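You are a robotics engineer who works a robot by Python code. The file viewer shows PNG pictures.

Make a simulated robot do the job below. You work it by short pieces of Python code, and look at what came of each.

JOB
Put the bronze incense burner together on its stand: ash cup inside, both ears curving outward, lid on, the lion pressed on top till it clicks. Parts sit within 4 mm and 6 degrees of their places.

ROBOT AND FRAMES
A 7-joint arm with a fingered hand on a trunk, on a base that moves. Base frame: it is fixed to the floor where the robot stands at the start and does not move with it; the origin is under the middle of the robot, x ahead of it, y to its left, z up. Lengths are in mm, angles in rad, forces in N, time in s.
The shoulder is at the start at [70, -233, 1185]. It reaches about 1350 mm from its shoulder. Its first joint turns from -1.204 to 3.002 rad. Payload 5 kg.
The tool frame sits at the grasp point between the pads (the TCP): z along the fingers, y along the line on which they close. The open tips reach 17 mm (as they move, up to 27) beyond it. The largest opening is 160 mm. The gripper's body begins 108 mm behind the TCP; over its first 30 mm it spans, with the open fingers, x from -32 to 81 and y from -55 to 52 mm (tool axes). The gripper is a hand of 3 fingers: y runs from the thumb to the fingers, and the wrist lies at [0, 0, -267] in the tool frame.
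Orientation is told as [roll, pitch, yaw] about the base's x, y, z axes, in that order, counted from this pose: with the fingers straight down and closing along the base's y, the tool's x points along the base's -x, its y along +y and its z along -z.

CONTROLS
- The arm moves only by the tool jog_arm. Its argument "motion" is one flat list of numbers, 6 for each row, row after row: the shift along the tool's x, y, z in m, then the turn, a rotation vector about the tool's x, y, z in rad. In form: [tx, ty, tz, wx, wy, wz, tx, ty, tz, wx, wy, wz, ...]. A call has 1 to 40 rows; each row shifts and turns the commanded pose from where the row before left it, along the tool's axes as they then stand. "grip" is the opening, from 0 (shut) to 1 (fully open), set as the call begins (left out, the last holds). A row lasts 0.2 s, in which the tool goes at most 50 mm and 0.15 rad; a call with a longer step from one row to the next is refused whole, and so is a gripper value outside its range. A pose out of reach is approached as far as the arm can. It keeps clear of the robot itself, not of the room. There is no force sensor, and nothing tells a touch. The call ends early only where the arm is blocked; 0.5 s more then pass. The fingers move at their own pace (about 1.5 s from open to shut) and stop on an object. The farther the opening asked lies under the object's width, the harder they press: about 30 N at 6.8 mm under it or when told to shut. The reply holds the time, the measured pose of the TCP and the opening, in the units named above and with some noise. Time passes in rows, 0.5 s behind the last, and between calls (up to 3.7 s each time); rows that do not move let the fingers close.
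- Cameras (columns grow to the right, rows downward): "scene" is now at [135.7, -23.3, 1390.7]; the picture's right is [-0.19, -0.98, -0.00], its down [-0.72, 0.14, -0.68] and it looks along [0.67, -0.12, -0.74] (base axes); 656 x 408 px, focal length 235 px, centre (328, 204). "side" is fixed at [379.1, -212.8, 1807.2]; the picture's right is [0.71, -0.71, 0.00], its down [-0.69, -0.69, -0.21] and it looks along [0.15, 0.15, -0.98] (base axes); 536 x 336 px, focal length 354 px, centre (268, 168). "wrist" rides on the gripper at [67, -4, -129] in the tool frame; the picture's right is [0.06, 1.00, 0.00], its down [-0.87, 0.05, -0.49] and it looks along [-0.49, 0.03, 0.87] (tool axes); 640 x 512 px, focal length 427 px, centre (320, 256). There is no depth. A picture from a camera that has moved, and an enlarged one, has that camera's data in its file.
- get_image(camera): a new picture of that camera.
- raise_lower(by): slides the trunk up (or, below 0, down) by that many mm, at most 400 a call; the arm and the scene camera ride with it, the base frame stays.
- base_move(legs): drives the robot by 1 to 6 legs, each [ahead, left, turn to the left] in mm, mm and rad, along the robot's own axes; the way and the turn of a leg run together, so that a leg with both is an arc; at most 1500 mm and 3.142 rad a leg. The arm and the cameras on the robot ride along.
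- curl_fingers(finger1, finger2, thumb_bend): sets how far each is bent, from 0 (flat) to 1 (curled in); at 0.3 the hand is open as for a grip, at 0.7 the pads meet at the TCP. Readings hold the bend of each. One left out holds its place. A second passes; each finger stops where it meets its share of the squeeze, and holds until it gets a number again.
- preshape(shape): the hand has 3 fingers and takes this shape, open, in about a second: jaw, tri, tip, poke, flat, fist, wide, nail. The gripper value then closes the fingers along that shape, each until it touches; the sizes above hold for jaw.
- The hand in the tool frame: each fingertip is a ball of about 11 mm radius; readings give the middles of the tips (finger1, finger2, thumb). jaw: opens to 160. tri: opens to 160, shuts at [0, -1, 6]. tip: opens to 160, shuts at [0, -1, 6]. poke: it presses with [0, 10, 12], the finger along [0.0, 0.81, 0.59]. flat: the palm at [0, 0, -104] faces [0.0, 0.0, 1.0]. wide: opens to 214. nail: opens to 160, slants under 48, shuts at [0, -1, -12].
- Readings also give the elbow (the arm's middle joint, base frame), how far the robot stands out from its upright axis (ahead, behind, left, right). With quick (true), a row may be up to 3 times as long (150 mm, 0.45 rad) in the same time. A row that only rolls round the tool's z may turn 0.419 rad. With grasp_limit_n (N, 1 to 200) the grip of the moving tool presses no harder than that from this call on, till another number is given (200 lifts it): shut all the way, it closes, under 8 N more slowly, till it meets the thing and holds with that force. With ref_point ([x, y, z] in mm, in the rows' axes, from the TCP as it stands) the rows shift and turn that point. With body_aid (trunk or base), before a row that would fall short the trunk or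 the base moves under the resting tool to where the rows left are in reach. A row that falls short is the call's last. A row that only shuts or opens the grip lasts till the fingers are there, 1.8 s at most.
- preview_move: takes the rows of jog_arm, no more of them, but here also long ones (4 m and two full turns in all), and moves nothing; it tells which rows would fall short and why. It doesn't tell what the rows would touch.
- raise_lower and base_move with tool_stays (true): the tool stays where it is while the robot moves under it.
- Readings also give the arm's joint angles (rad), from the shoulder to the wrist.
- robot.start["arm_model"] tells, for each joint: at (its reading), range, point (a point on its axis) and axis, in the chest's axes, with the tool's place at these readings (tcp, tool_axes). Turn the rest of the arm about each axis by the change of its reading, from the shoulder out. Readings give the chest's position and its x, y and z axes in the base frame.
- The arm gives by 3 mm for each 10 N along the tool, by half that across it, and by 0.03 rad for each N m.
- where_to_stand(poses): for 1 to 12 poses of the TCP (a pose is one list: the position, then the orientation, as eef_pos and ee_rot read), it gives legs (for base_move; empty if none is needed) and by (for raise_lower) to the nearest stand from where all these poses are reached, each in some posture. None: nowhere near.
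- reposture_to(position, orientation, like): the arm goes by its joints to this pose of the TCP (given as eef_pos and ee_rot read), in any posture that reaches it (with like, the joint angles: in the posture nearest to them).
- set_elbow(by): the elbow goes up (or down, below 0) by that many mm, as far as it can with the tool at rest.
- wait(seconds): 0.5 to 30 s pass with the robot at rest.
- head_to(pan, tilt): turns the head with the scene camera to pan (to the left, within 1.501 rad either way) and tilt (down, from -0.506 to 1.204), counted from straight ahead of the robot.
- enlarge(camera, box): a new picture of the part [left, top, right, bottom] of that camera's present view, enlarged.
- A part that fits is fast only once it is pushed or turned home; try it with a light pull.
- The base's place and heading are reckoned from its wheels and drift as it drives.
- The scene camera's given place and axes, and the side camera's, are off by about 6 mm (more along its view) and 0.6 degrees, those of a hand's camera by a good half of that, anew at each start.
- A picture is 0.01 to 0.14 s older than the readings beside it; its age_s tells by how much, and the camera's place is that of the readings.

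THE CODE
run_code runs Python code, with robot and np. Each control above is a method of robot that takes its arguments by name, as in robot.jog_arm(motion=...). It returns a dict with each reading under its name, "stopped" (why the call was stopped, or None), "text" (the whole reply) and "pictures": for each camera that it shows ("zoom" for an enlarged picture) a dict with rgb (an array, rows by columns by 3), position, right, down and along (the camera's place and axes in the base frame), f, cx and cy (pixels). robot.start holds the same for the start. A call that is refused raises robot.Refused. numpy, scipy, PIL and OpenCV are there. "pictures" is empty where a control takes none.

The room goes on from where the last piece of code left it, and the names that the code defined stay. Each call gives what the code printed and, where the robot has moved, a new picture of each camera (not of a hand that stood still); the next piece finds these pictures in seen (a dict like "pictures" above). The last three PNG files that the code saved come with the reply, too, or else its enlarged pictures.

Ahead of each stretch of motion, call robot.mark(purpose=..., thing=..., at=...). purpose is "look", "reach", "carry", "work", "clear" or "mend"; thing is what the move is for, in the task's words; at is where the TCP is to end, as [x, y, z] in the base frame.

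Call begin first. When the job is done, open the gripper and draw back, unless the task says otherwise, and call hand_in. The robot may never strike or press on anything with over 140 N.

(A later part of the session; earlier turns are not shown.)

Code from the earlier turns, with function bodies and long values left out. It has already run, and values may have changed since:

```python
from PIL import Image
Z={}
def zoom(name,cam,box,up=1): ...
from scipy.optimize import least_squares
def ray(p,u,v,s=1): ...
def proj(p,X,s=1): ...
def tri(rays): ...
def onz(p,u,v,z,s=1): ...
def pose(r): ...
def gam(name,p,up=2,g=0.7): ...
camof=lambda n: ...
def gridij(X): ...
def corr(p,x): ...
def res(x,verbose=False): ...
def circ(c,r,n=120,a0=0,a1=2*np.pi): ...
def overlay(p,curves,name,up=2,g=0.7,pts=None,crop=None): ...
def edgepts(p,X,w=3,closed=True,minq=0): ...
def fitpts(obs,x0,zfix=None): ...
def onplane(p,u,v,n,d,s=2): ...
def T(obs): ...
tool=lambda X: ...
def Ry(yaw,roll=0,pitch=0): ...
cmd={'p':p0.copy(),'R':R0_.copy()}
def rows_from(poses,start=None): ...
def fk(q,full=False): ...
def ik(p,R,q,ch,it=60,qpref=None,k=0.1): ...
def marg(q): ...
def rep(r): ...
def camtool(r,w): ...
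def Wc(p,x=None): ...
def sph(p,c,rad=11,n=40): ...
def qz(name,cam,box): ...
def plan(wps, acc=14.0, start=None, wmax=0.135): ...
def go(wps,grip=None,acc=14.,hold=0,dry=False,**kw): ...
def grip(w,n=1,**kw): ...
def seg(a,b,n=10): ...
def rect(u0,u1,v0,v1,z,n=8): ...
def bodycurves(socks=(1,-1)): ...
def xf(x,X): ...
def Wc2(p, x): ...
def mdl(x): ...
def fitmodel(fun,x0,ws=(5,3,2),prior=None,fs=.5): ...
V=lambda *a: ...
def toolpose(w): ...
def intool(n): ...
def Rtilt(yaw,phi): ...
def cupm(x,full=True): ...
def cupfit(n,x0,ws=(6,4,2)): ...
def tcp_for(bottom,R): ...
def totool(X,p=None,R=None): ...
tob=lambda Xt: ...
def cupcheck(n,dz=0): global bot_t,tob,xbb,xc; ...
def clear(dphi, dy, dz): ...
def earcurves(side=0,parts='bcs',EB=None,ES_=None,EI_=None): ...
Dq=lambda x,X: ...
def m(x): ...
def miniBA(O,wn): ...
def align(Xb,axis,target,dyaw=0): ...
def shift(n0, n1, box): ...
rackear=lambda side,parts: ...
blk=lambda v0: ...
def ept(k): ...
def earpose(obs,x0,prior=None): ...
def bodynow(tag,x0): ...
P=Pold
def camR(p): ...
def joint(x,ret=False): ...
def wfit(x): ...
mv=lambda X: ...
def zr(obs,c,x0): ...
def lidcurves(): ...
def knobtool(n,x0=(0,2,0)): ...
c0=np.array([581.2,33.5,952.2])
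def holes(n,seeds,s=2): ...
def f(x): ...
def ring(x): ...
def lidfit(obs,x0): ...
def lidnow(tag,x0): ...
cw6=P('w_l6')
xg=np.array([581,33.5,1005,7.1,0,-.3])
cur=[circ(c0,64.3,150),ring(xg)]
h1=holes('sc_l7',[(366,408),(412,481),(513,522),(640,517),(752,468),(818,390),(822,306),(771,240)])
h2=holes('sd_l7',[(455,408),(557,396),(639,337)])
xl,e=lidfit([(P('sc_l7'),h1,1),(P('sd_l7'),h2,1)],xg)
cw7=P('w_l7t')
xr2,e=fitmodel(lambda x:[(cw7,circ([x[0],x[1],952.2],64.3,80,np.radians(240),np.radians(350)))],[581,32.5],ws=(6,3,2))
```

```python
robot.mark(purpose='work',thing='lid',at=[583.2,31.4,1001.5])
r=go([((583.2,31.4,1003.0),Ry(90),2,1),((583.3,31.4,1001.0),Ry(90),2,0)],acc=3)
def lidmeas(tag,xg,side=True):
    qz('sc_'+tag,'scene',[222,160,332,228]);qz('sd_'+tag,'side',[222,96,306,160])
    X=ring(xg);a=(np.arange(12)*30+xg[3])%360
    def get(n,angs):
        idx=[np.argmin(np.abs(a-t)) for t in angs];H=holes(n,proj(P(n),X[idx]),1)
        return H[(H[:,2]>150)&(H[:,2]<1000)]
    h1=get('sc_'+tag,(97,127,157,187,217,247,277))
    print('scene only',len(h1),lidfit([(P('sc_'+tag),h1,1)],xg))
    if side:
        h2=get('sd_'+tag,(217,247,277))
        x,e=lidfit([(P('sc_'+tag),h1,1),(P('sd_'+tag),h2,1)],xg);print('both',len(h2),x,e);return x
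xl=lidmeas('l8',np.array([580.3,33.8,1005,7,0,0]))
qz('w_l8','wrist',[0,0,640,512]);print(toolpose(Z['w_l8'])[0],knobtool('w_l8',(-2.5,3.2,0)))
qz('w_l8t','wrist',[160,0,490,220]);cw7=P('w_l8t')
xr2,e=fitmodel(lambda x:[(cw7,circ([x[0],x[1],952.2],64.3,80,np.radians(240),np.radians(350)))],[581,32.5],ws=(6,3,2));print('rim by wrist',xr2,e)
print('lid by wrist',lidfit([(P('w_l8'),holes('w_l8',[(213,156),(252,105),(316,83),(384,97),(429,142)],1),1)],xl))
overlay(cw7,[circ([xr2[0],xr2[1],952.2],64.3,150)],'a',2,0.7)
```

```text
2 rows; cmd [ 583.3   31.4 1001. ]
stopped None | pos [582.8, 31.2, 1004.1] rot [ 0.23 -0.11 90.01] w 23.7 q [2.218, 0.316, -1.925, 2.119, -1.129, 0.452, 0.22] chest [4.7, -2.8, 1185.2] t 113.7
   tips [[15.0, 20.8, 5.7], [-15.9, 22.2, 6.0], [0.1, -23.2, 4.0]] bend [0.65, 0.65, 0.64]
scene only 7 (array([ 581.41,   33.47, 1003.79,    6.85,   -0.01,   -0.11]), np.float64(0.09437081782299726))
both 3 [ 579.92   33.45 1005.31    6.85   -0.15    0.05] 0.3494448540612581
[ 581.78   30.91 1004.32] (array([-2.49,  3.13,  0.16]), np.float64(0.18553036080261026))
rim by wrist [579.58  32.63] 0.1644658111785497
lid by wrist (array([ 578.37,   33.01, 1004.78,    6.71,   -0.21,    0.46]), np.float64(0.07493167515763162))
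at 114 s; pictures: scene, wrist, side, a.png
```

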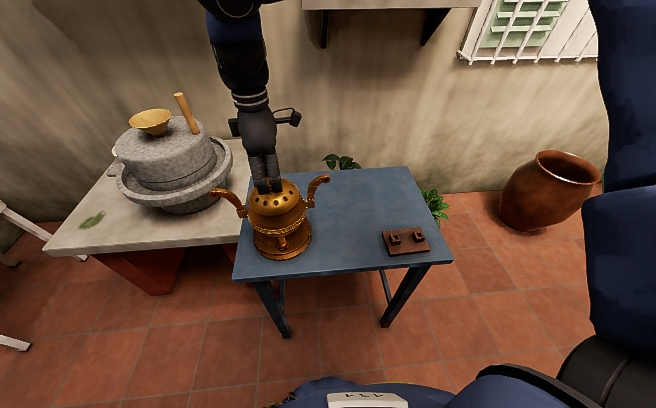

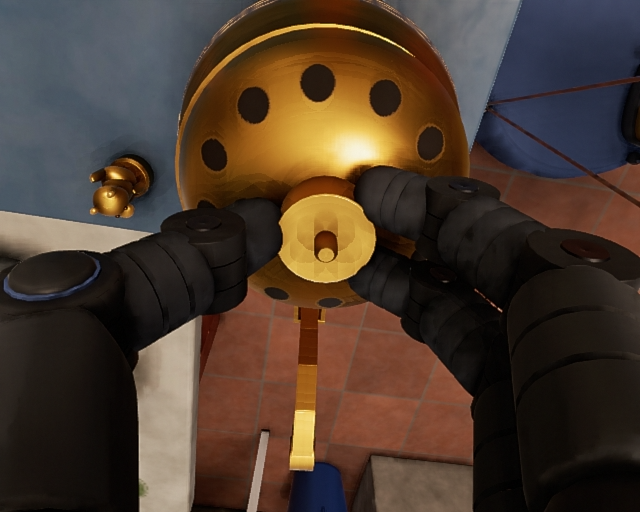

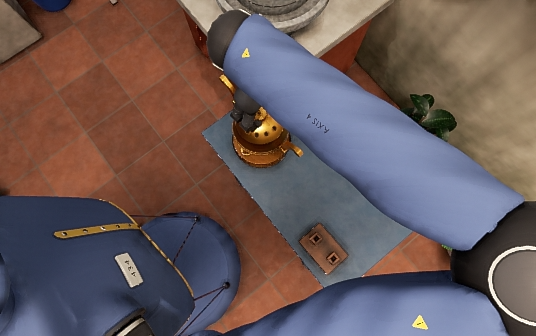

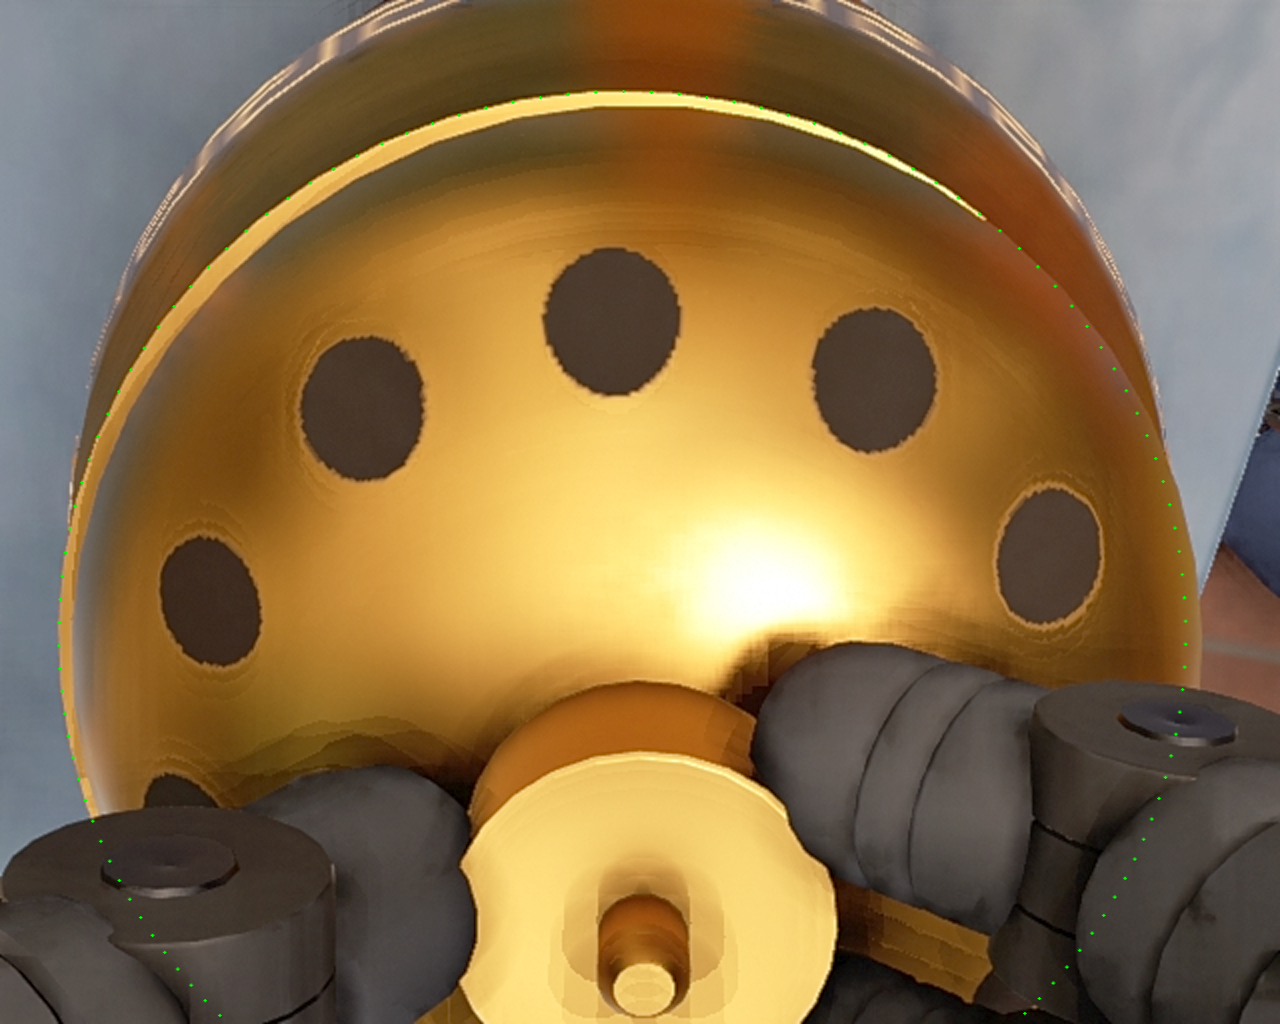

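```python
print([k for k in Z.keys()])
qz('w_n0','wrist',[75,140,175,230]);gam('a',Z['w_n0'],2,0.6)
im=Image.fromarray(Z['w_l1']['rgb']).crop((310,330,420,490)).resize((770,1120),Image.LANCZOS);a=np.asarray(im)/255.;Image.fromarray((255*a**.6).astype(np.uint8)).save('b.png')
```

```text
['sc_body', 'sc_ears', 'sc_lid', 'sd_body', 'sd_ears', 'sd_lid', 'sd_stand', 'sc_stand', 'wr0', 'sc_all', 'sd_all', 'sc_hand', 'sd_hand', 'sc0', 'sd0', 'w0', 'sc_fl1', 'sc_fl2', 'sc_e', 'sd_e', 'sc_lion', 'w1', 'w1b', 'sc_h1', 'sd_h1', 'sc1', 'sc_st1', 'sc_b1', 'w2', 'sc_b2', 'sd_b2', 'sc_all2', 'w3', 'sc_b3', 'sd_b3', 'sc_b4', 'w5', 'sc_b5', 'sd_b5', 'sc_f5', 'w6', 'sc_b6', 'sd_b6', 'sc_f6', 'w7', 'sc_b7', 'sd_b7', 'sc_c7', 'w8', 'w8z', 'sc_h8', 'w9', 'w9z', 'sc_h9', 'sd_h9', 'w10', 'sc_h10', 'w10z', 'w11', 'w11z', 'sc_h11', 'w12', 'w12z', 'w13', 'w13z', 'w14', 'w14z', 'sc_b14', 'w15', 'w15z', 'sc_b15', 'sd_b15', 'w16z', 'w17z', 'w18z', 'w19z', 'w20', 'sc_b20', 'sd_b20', 'w20z', 'sc_e20', 'w21', 'w21z', 'sc_e21', 'w22', 'w22z', 'sc_e22', 'sd_e22', 'w23', 'w23z', 'sc_e23', 'sd_e23', 'w24', 'w24z', 'sc_e24', 'sd_e24', 'w25z', 'sc_e25', 'sd_e25', 'w26z', 'sc_e26', 'sd_e26', 'w27z', 'sc_e27', 'w28z', 'sc_e28', 'w29z', 'sc_e29', 'sd_e29', 'w30z', 'sc_e30', 'sd_e30', 'sc_b30', 'sd_b30', 'w30', 'w30r', 'w31z', 'sc_e31', 'w31r', 'sc_e32', 'w32z', 'w33z', 'sc_b33', 'sd_b33', 'w_l0', 'sc_l0', 'sd_l0', 'w_l1', 'w_l2', 'w_l3', 'w_l4', 'sc_l5', 'sd_l5', 'w_l5', 'w_l5t', 'sc_l6', 'sd_l6', 'w_l6', 'sc_l7', 'sd_l7', 'w_l7', 'w_l7t', 'sc_l8', 'sd_l8', 'w_l8', 'w_l8t']
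at 114 s; pictures: a.png, b.png
```

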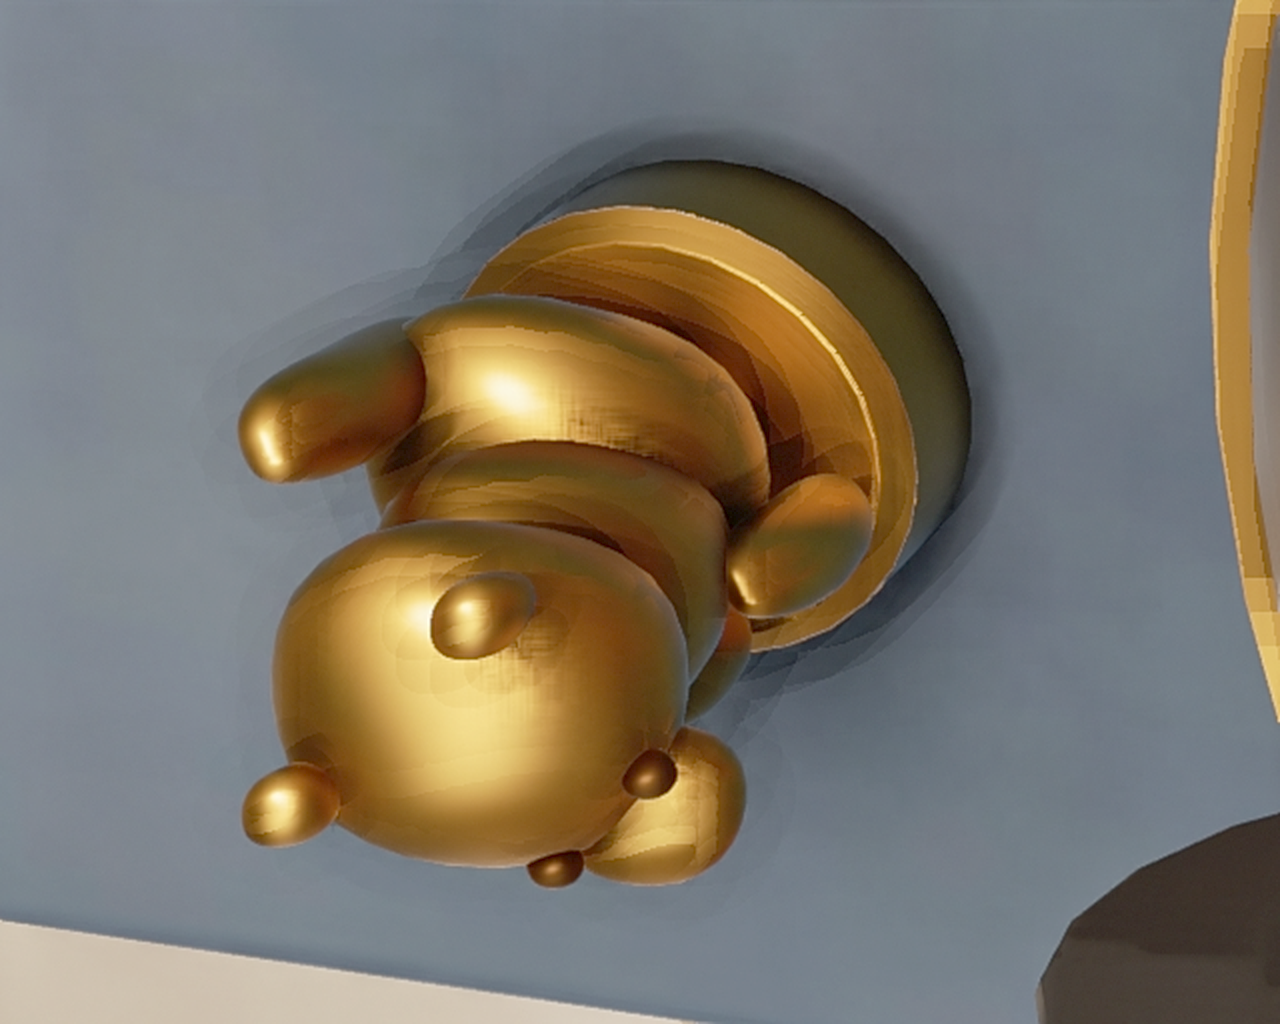

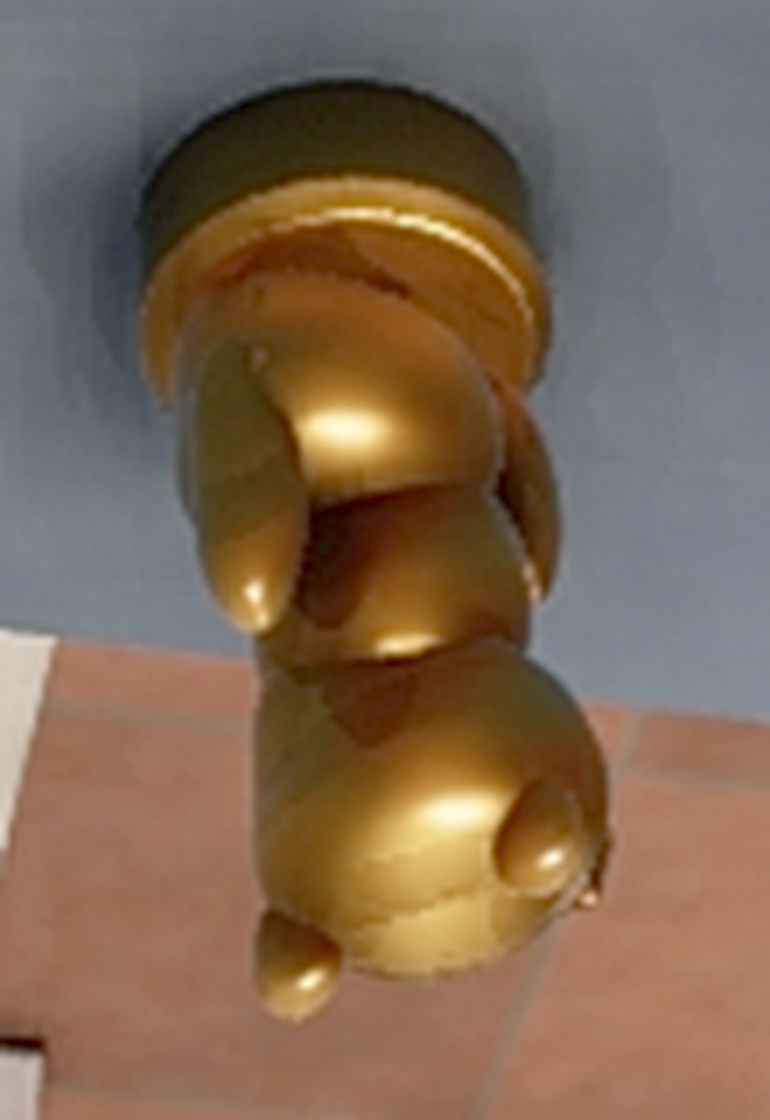

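```python
def onx(n,u,v,x):
    o,d=ray(intool(n),u,v,1);t=(x-o[0])/d[0];return (o+t*d).round(1)
for n,pts_ in (('w_l8',[(463,186,27),(585,248,28),(203,220,12),(52,275,13)]),('w_l0',[(521,192,27),(640,260,28),(146,221,12),(-5,283,13)])):
    print(n,[onx(n,*p) for p in pts_])
# lion base from the wrist views
def lionbase(x,views):
    return [(P(n),circ([x[0],x[1],z],r,50,np.radians(a0),np.radians(a1))) for n,z,r,a0,a1 in views]
cw=P('w_n0')
x,e=fitmodel(lambda x:[(cw,circ([x[0],x[1],x[2]],17.06,60,np.radians(150),np.radians(300))),(cw,circ([x[0],x[1],780],17.06,40,np.radians(185),np.radians(265)))],[735,96,792],ws=(25,12,5,3));print(x,e)
overlay(cw,[circ(x,17.06,80),circ([x[0],x[1],780],17.06,80),circ([x[0],x[1],x[2]+3],15,80)],'a',2,0.6)
```

```text
w_l8 [array([ 27. ,  37.7, -21. ]), array([ 28. ,  51. , -56.6]), array([ 12. , -33. , -19.1]), array([ 13. , -56.9, -52.6])]
w_l0 [array([ 27. ,  52.6, -23.1]), array([ 28. ,  59.4, -60.5]), array([ 12. , -48.1, -21.8]), array([ 13. , -66.2, -56.6])]
[735.03  93.93 798.44] 0.32877467434949315
at 114 s; pictures: a.png
```

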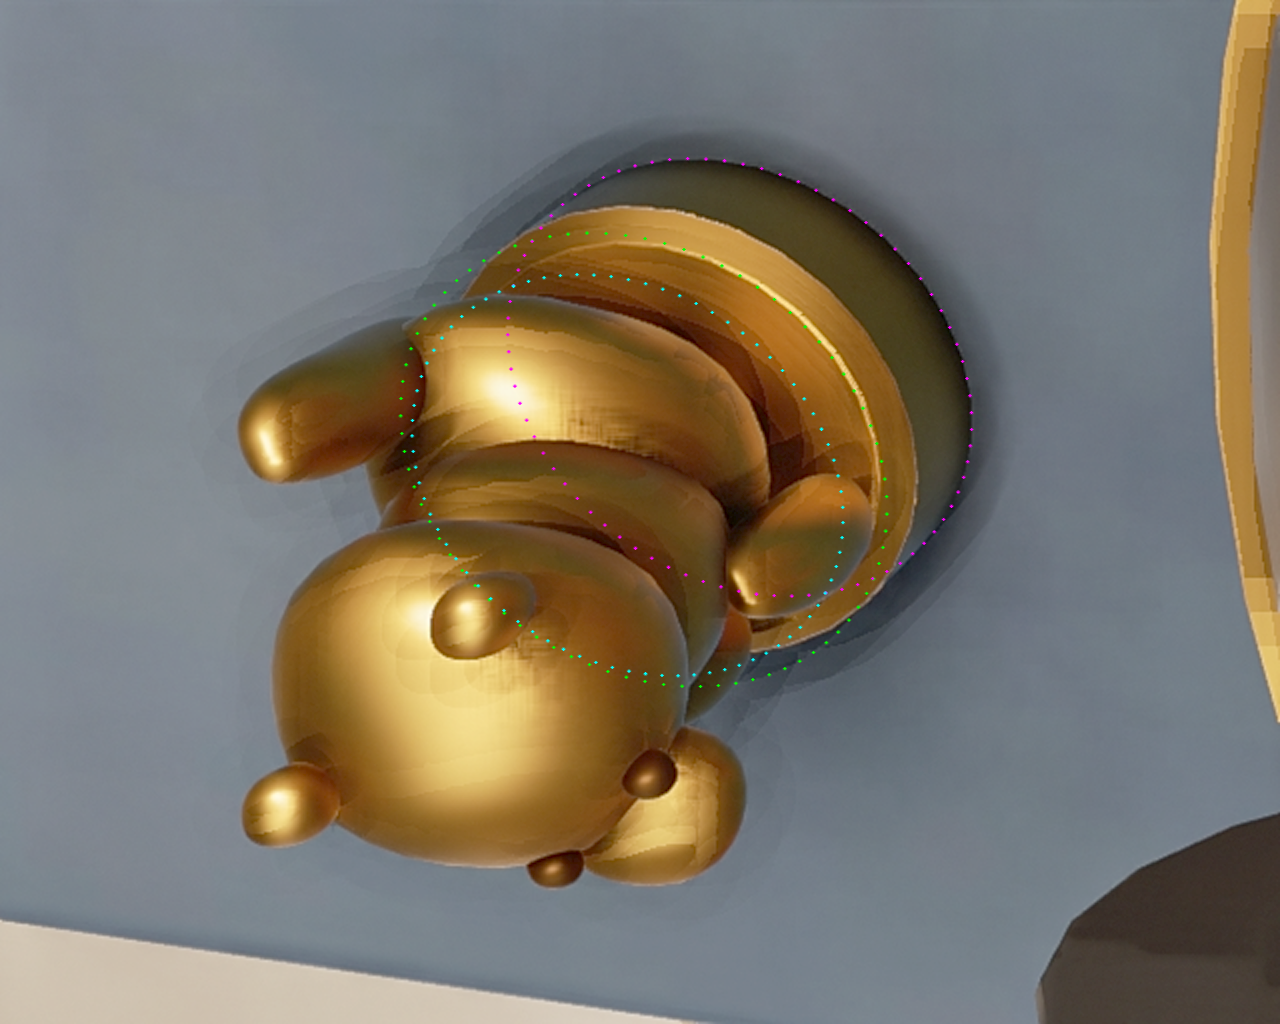

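```python
robot.mark(purpose='clear',thing='lid',at=[583.3,31.4,1045])
r=go([((583.3,31.4,1006),Ry(90),2.5,0),((583.3,31.4,1040),Ry(90),20,0)],grip=54,acc=12)
LN=np.array([736.8,95.3])
tcp=LN-(Ry(136)@np.array([0,2.,0]))[:2]
robot.mark(purpose='reach',thing='lion',at=[tcp[0],tcp[1],798])
wps=[((660,62,1052),Ry(113),40,30),((tcp[0]+2,tcp[1],1020),Ry(136),40,40),((tcp[0],tcp[1],850),Ry(136),36,0)]
for p,R in plan(wps,12.):
    pts=np.array([[-28,72,-60],[28,72,-60],[-26,48,17],[26,48,17],[0,30,17],[0,-30,17]])@R.T+p
    print(p.round(0),[(int(np.hypot(q[0]-581.2,q[1]-33.5)),int(q[2])) for q in pts[[0,2,4]]])
r=go(wps,acc=12.)
qz('w_n1','wrist',[0,0,640,512])
```

```text
5 rows; cmd [ 583.3   31.4 1040. ]
stopped None | pos [583.2, 31.6, 1041.5] rot [ 0.06 -0.11 90.24] w 53.2 q [2.267, 0.326, -1.904, 2.101, -1.147, 0.515, 0.202] chest [5.5, -2.4, 1185.0] t 115.3
   tips [[15.6, 36.7, 6.2], [-14.8, 38.3, 5.8], [0.3, -38.8, 5.2]] bend [0.57, 0.56, 0.57]
[ 587.   33. 1041.] [(71, 1100), (49, 1023), (24, 1023)]
[ 597.   37. 1042.] [(63, 1102), (42, 1025), (14, 1025)]
[ 612.   43. 1045.] [(51, 1104), (34, 1027), (5, 1027)]
[ 633.   51. 1048.] [(36, 1107), (30, 1030), (24, 1030)]
[ 653.   59. 1050.] [(26, 1109), (37, 1032), (46, 1032)]
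[ 675.   68. 1046.] [(31, 1105), (53, 1028), (70, 1028)]
[ 696.   78. 1037.] [(48, 1097), (72, 1020), (94, 1020)]
[ 718.   87. 1028.] [(70, 1088), (93, 1011), (119, 1011)]
[ 737.   95. 1005.] [(90, 1064), (113, 987), (140, 987)]
[740.  97. 971.] [(93, 1030), (116, 953), (143, 953)]
[739.  97. 937.] [(93, 996), (115, 919), (143, 919)]
[739.  97. 903.] [(92, 962), (115, 885), (142, 885)]
[738.  97. 874.] [(92, 934), (115, 857), (142, 857)]
[738.  97. 857.] [(92, 916), (114, 839), (142, 839)]
[738.  97. 850.] [(92, 910), (114, 833), (142, 833)]
15 rows; cmd [738.19  96.74 850.  ]
stopped None | pos [737.0, 95.4, 849.3] rot [  0.06  -0.17 136.13] w 53.2 q [2.035, 0.096, -2.169, 1.716, -0.963, 0.379, -0.777] chest [6.3, -1.0, 1184.7] t 118.7
   tips [[15.6, 36.7, 6.2], [-14.8, 38.3, 5.8], [0.3, -38.8, 5.2]] bend [0.57, 0.56, 0.57]
at 119 s; pictures: scene, wrist, side, 302_zoom.png
```

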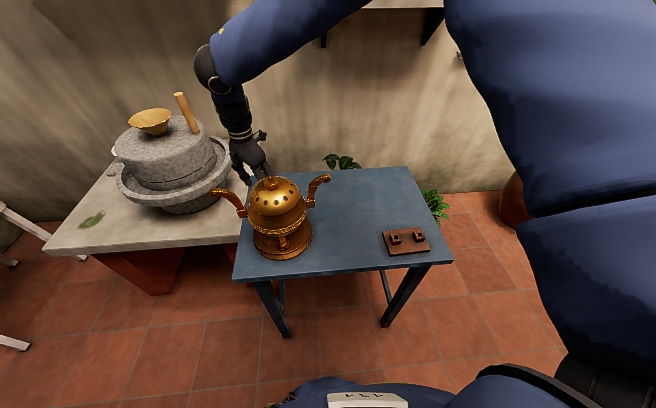

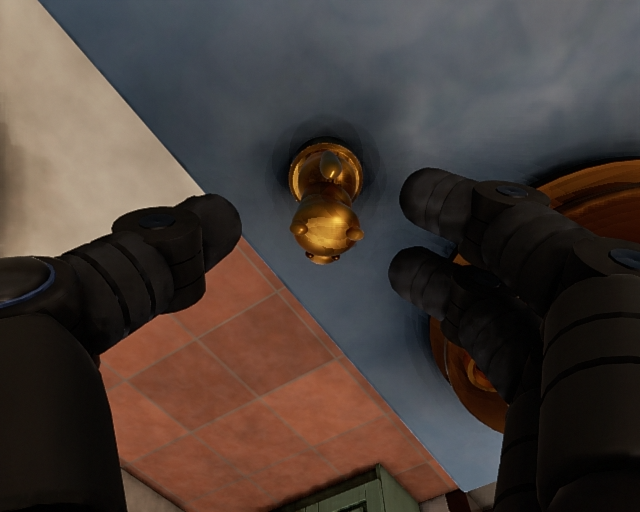

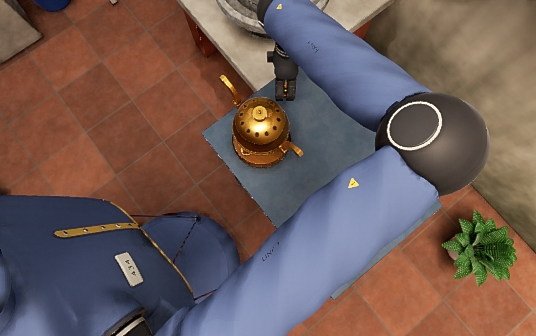

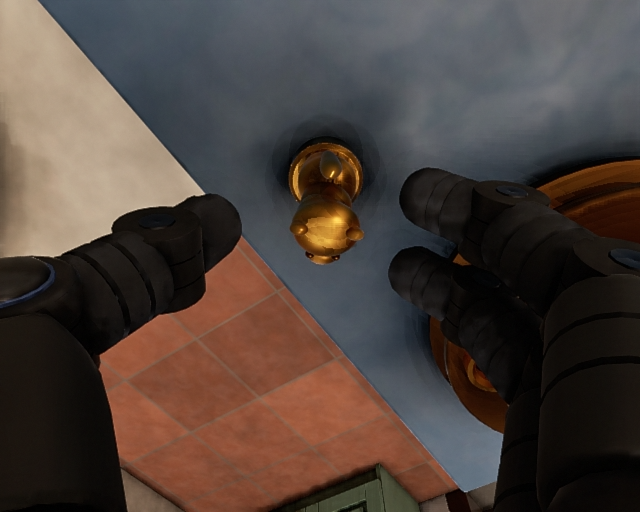

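```python
qz('w_n1z','wrist',[265,120,390,275])
c=intool('w_n1z')
x,e=fitmodel(lambda x:[(c,circ(x,17.06,80,np.radians(-110),np.radians(110)))],[0,2,57.5],ws=(14,7,3));print('base top',x,e)
xb_,e=fitmodel(lambda y:[(c,circ([x[0],x[1],y[0]],17.06,40,np.radians(-50),np.radians(50)))],[x[2]+12],ws=(8,4,2));print('bottom',xb_,e)
overlay(c,[circ(x,17.06,80),circ([x[0],x[1],xb_[0]],17.06,80)],'a',2,0.5)
xl=lidmeas('l9',np.array([580.3,33.5,1005,6.9,0,0]))
cur=[circ(c0,64.3,150),ring(xl),circ(xl[:3],17.06,50),circ(xl[:3]+[0,0,10],3,16)]
overlay(P('sc_l9'),cur,'b',2,0.7);overlay(P('sd_l9'),cur,'c',2,0.7)
```

```text
base top [-3.62  3.46 67.65] 0.8704693597856065
bottom [80.89] 0.9010788917071959
scene only 7 (array([ 582.37,   33.36, 1003.75,    6.76,   -0.1 ,   -0.41]), np.float64(0.11980728929023192))
both 3 [ 580.97   33.34 1005.18    6.75   -0.22   -0.26] 0.3289579001473129
at 119 s; pictures: a.png, b.png, c.png
```

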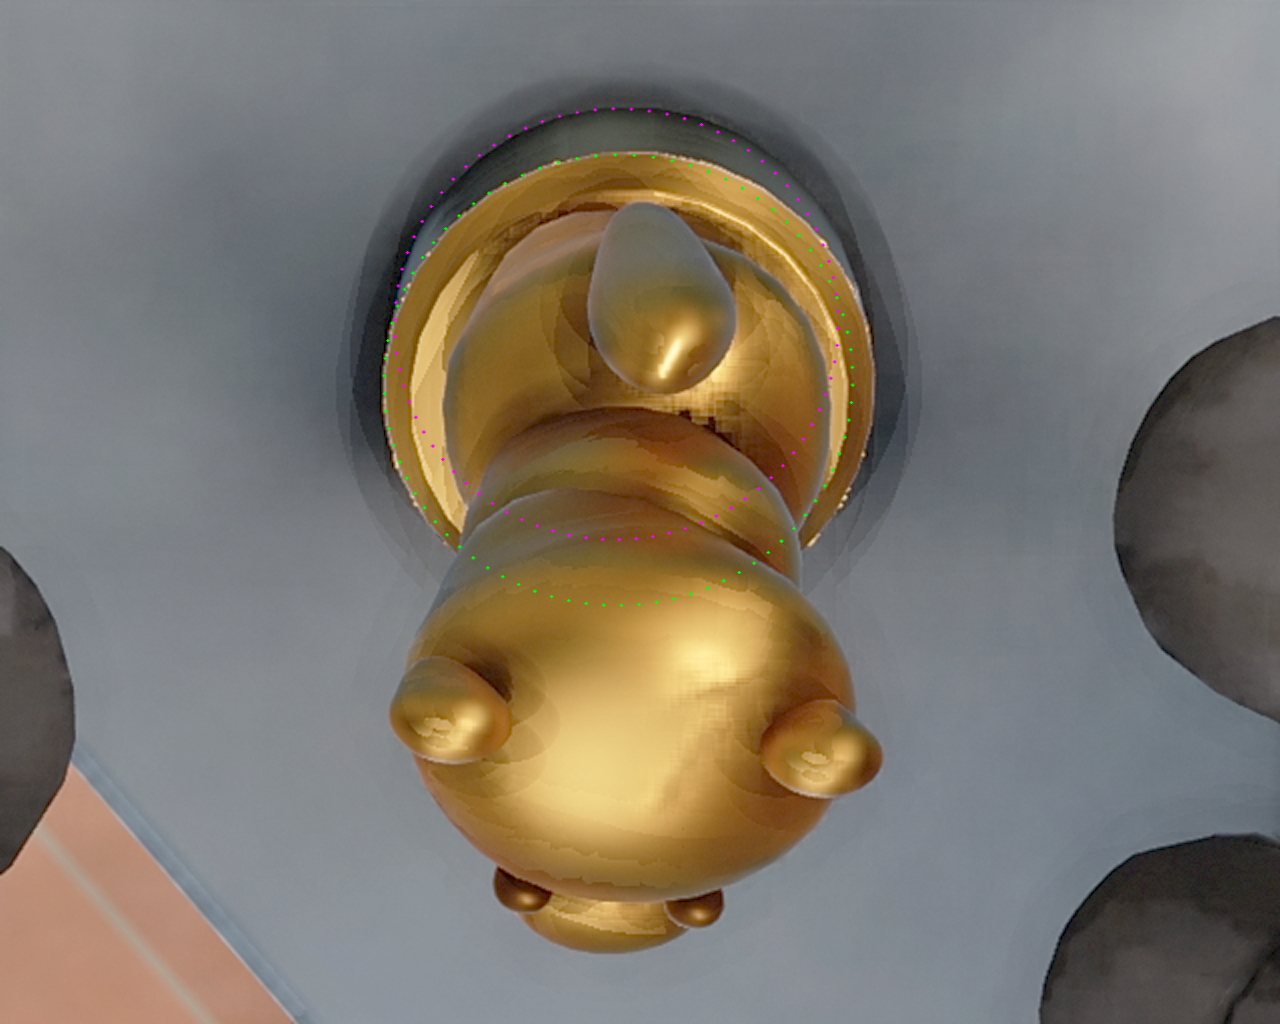

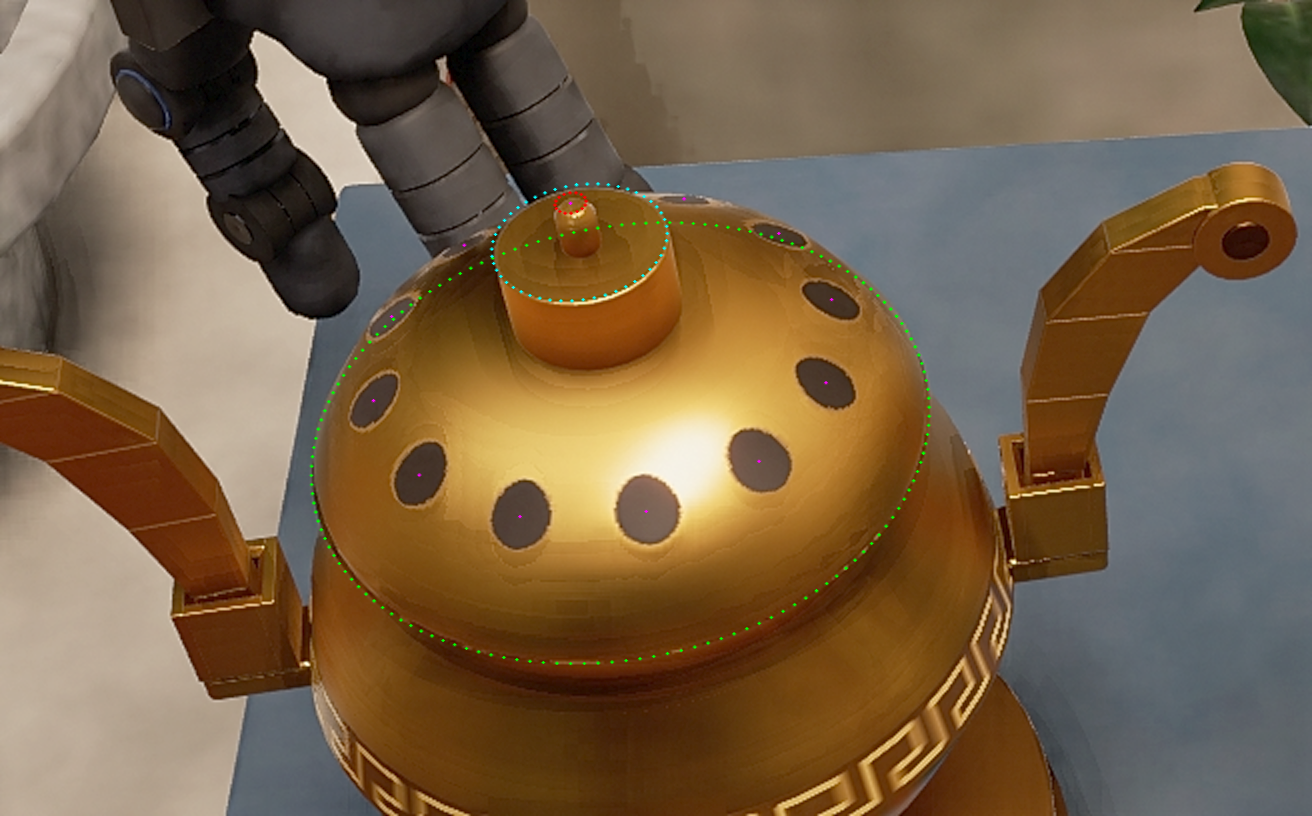

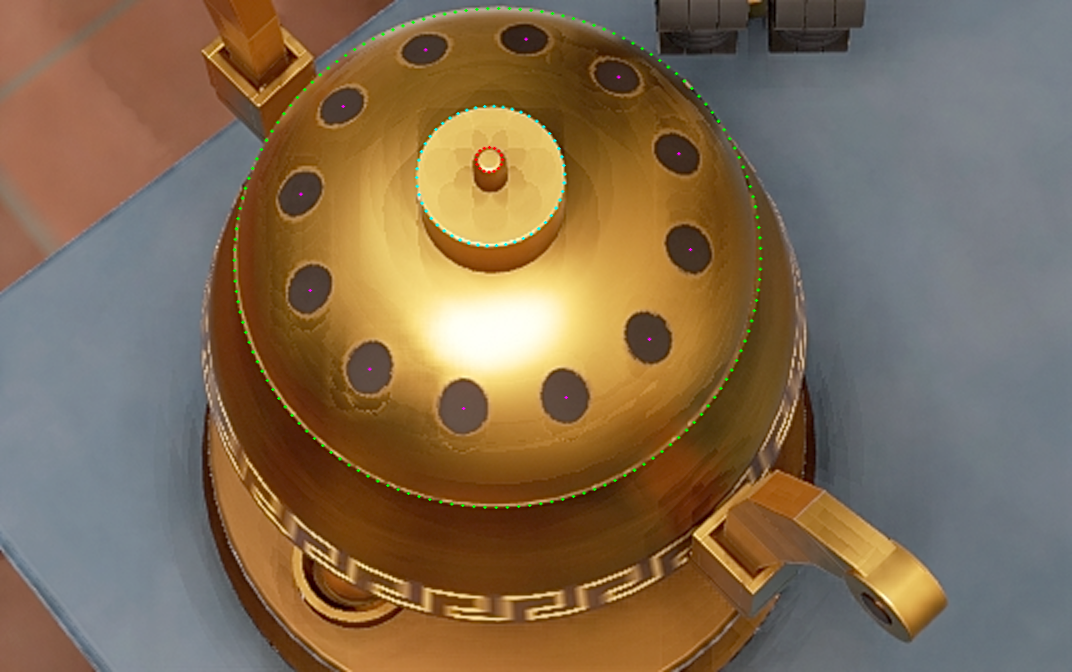

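```python
def circpts(c,uv,x0,r=17.06):
    rs=[ray(c,u,v,2) for u,v in uv]
    def f(x):
        return [np.hypot(*((o+(x[2]-o[2])/d[2]*d)[:2]-x[:2]))-r for o,d in rs]
    s=least_squares(f,x0);return s.x,s.fun
x,f_=circpts(c,[(383,390),(875,385),(630,151),(430,255),(825,243),(848,500),(395,465)],[0,3,57]);print(x,f_)
x,e=fitmodel(lambda x:[(c,circ(x,17.06,80,np.radians(-115),np.radians(115)))],x,ws=(3,2));print('base top',x,e)
xb_,e=fitmodel(lambda y:[(c,circ([x[0],x[1],y[0]],17.06,40,np.radians(-50),np.radians(50)))],[x[2]+12],ws=(5,3,2));print('bottom',xb_,e)
x2,e=fitmodel(lambda y:[(c,circ([x[0],x[1],y[0]],y[1],80,np.radians(-100),np.radians(100)))],[x[2]-2,15],ws=(5,3,2));print('step',x2,e)
overlay(c,[circ(x,17.06,80),circ([x[0],x[1],xb_[0]],17.06,80),circ([x[0],x[1],x2[0]],x2[1],80)],'a',2,0.5)
print(toolpose(Z['w_n1z'])[0])
# knob reference for later, in the fixed cameras
KN,e=fitmodel(lambda y:[(P('sc_l9'),circ(y,17.06,60)),(P('sd_l9'),circ(y,17.06,60))],xl[:3],ws=(4,2));print('knob',KN,e)
```

```text
[-0.79  3.96 57.44] [ 0.01 -0.1   0.11 -0.11  0.    0.06  0.03]
base top [-0.87  3.91 58.  ] 0.22465269124012632
bottom [70.1] 0.17556843353298765
step [55.93 15.  ] 0.3136777333055229
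[738.65  97.09 850.8 ]
knob [ 580.99   33.3  1004.65] 0.1870236993350985
at 119 s; pictures: a.png
```

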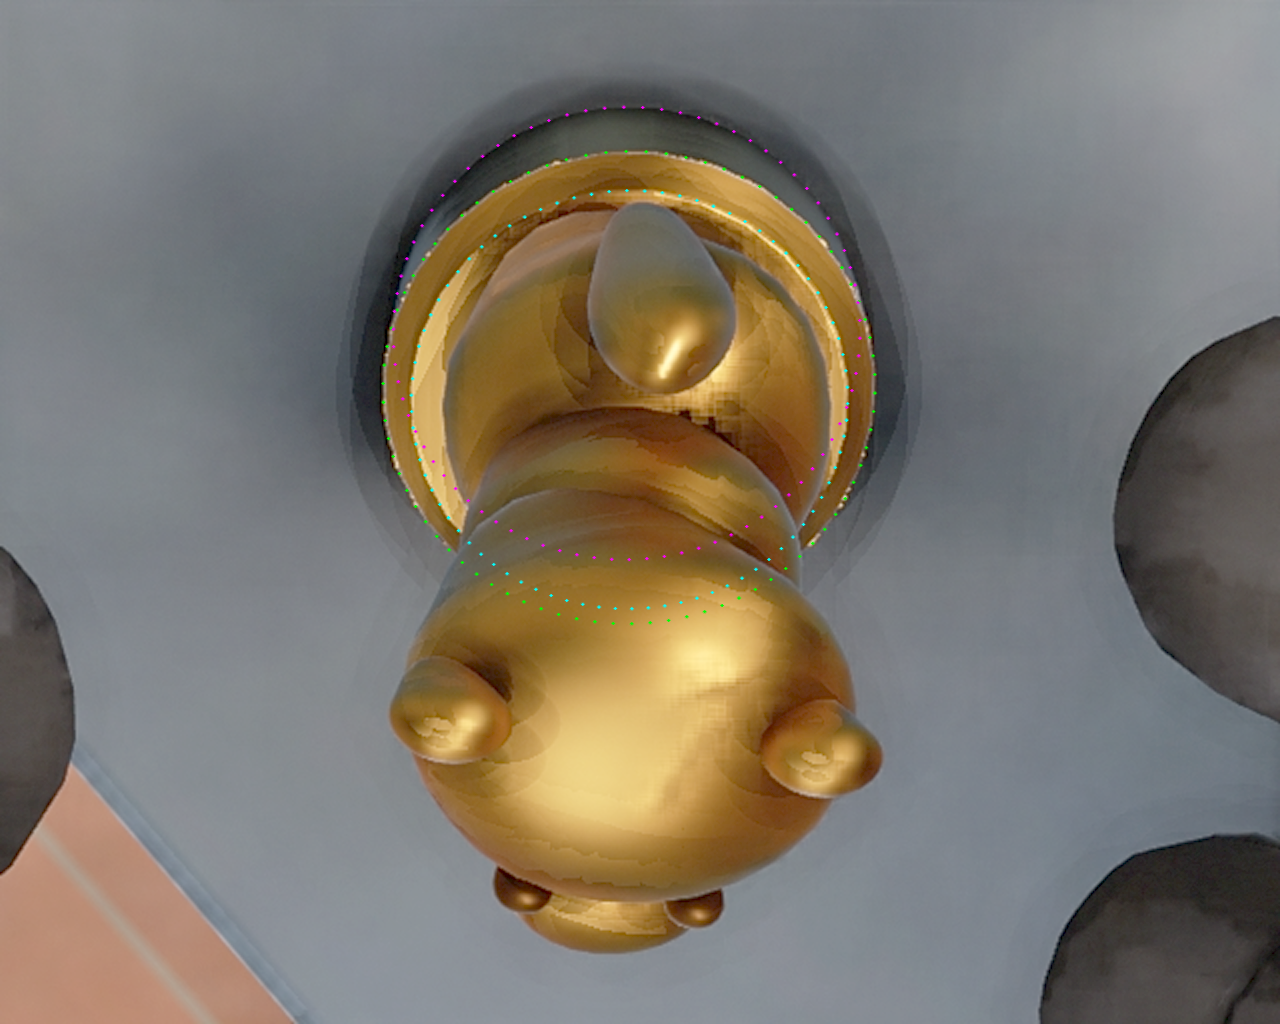

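```python
tg=cmd['p']+cmd['R']@np.array([0.7,0.8,53.0]);print(tg)
r=go([((tg[0],tg[1],808),Ry(136),22,0),(tg,Ry(136),6,0)],acc=10)
qz('w_n2z','wrist',[255,140,400,320])
c=intool('w_n2z')
x,e=fitmodel(lambda x:[(c,circ(x,17.06,80,np.radians(-100),np.radians(100)))],[-1.6,3.1,5],ws=(10,5,3,2));print('base top',x,e)
overlay(c,[circ(x,17.06,80),circ([x[0],x[1],x[2]+12.1],17.06,80)],'a',2,0.5)
```

```text
[738.14  95.68 797.  ]
6 rows; cmd [738.14  95.68 797.  ]
stopped None | pos [738.8, 96.3, 798.6] rot [  0.11  -0.17 136.13] w 53.9 q [1.974, 0.079, -2.203, 1.698, -0.932, 0.326, -0.778] chest [6.0, -0.9, 1185.1] t 120.4
   tips [[15.6, 36.7, 6.2], [-14.8, 38.3, 5.8], [0.3, -38.8, 5.2]] bend [0.57, 0.56, 0.57]
base top [-4.31  3.61 14.92] 0.6626807482110758
at 120 s; pictures: scene, wrist, side, a.png
```

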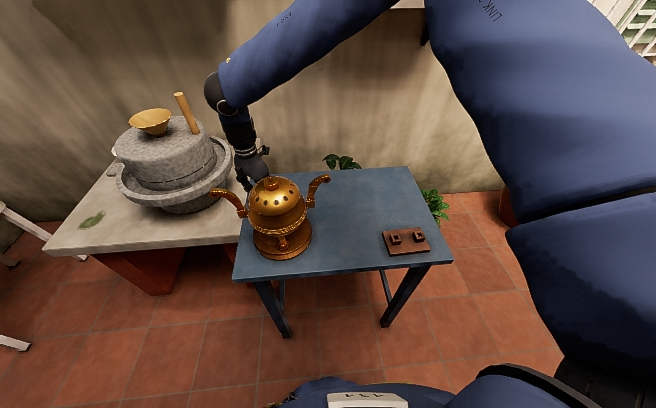

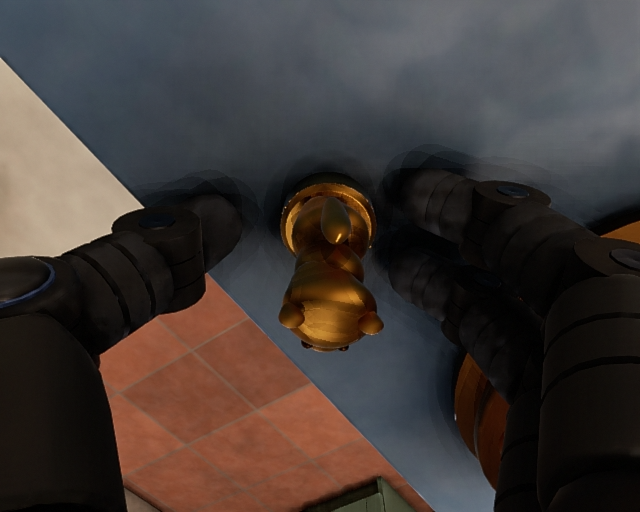

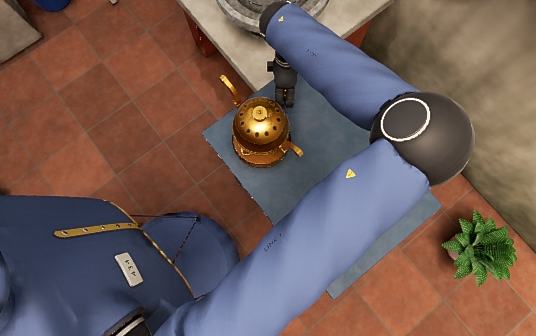

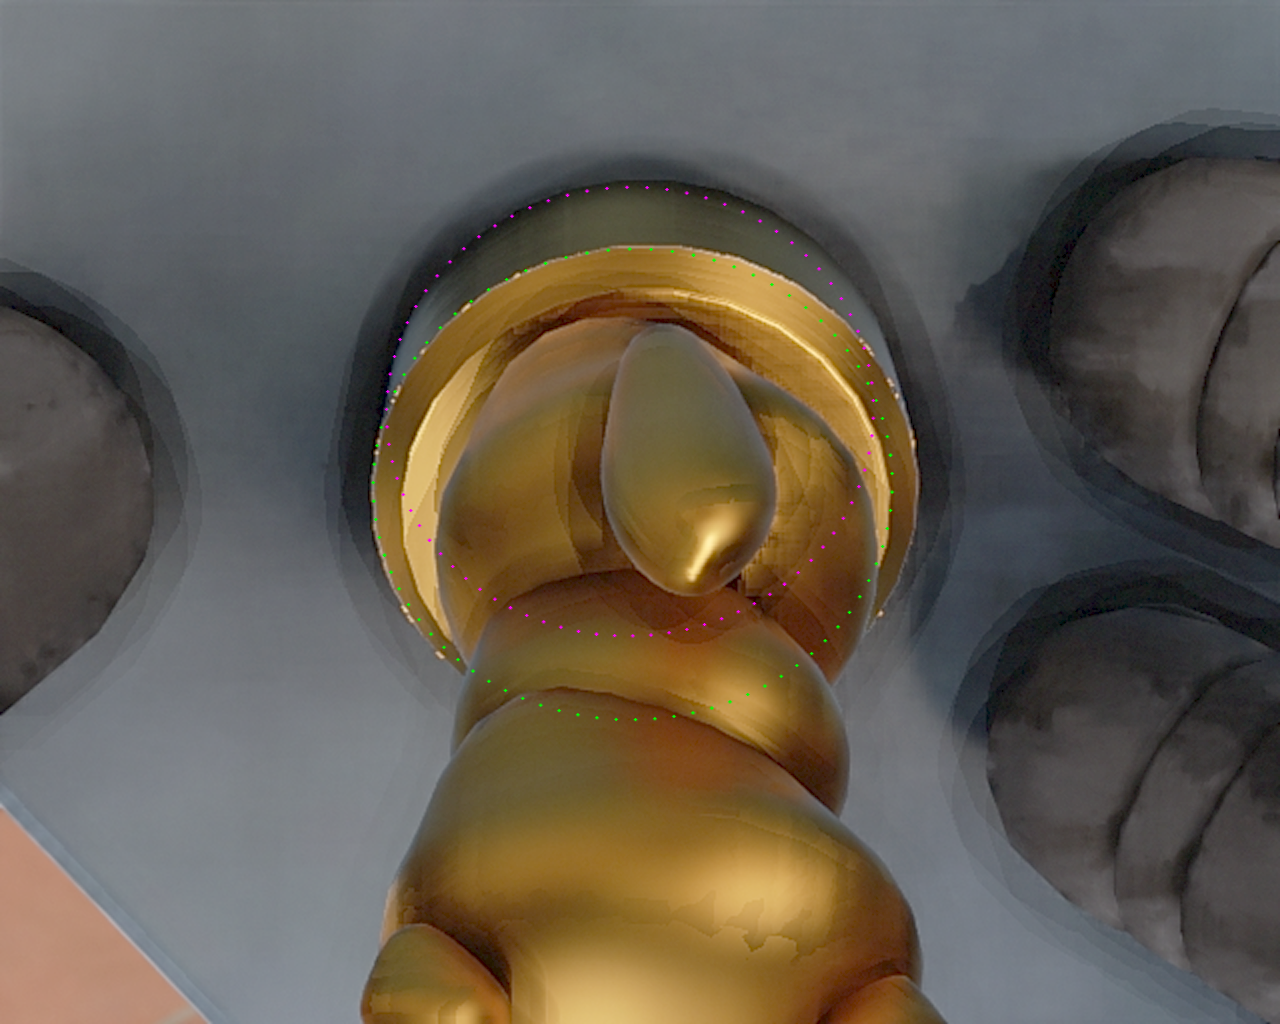

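```python
x,f_=circpts(c,[(371,490),(918,480),(645,245),(467,307),(870,350),(880,615),(406,610),(520,274)],[0,3,7]);print(x,f_)
x,e=fitmodel(lambda x:[(c,circ(x,17.06,80,np.radians(-110),np.radians(110)))],x,ws=(3,2));print('base top',x,e)
xb_,e=fitmodel(lambda y:[(c,circ([x[0],x[1],y[0]],17.06,40,np.radians(-50),np.radians(50)))],[x[2]+12],ws=(5,3,2));print('bottom',xb_,e)
```

```text
[-1.43  4.12  7.71] [ 0.1   0.02 -0.01 -0.01 -0.01  0.01 -0.08 -0.02]
base top [-1.35  4.06  7.42] 0.2602467257687435
bottom [19.65] 0.18576243005476167
at 120 s; pictures: none, as the robot has not moved
```

```python
tg=cmd['p']+cmd['R']@np.array([0.2,0.8,2.6])
r=go([(tg,Ry(136),4,0)],acc=10)
qz('w_n3z','wrist',[255,140,400,320]);c=intool('w_n3z')
x,e=fitmodel(lambda x:[(c,circ(x,17.06,80,np.radians(-110),np.radians(110)))],[-1.5,3.4,5.2],ws=(7,4,2));print('base top',x,e)
overlay(c,[circ(x,17.06,80),circ([x[0],x[1],x[2]+12.1],17.06,80)],'a',2,0.5)
if x[2]<6.2 and e<0.5:
    r=grip(0)
    qz('w_n4z','wrist',[255,140,400,320]);gam('b',Z['w_n4z'],2,0.5)
```

```text
1 rows; cmd [737.73  94.96 794.4 ]
stopped None | pos [738.4, 96.0, 798.4] rot [  0.06  -0.11 136.13] w 54.2 q [1.974, 0.079, -2.203, 1.7, -0.932, 0.323, -0.777] chest [5.7, -2.2, 1185.0] t 121.0
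   tips [[15.6, 36.7, 6.2], [-14.6, 36.2, 6.1], [0.3, -38.8, 5.2]] bend [0.57, 0.57, 0.56]
base top [-1.22  3.51  7.04] 0.23516710397432591
at 121 s; pictures: scene, wrist, side, a.png
```

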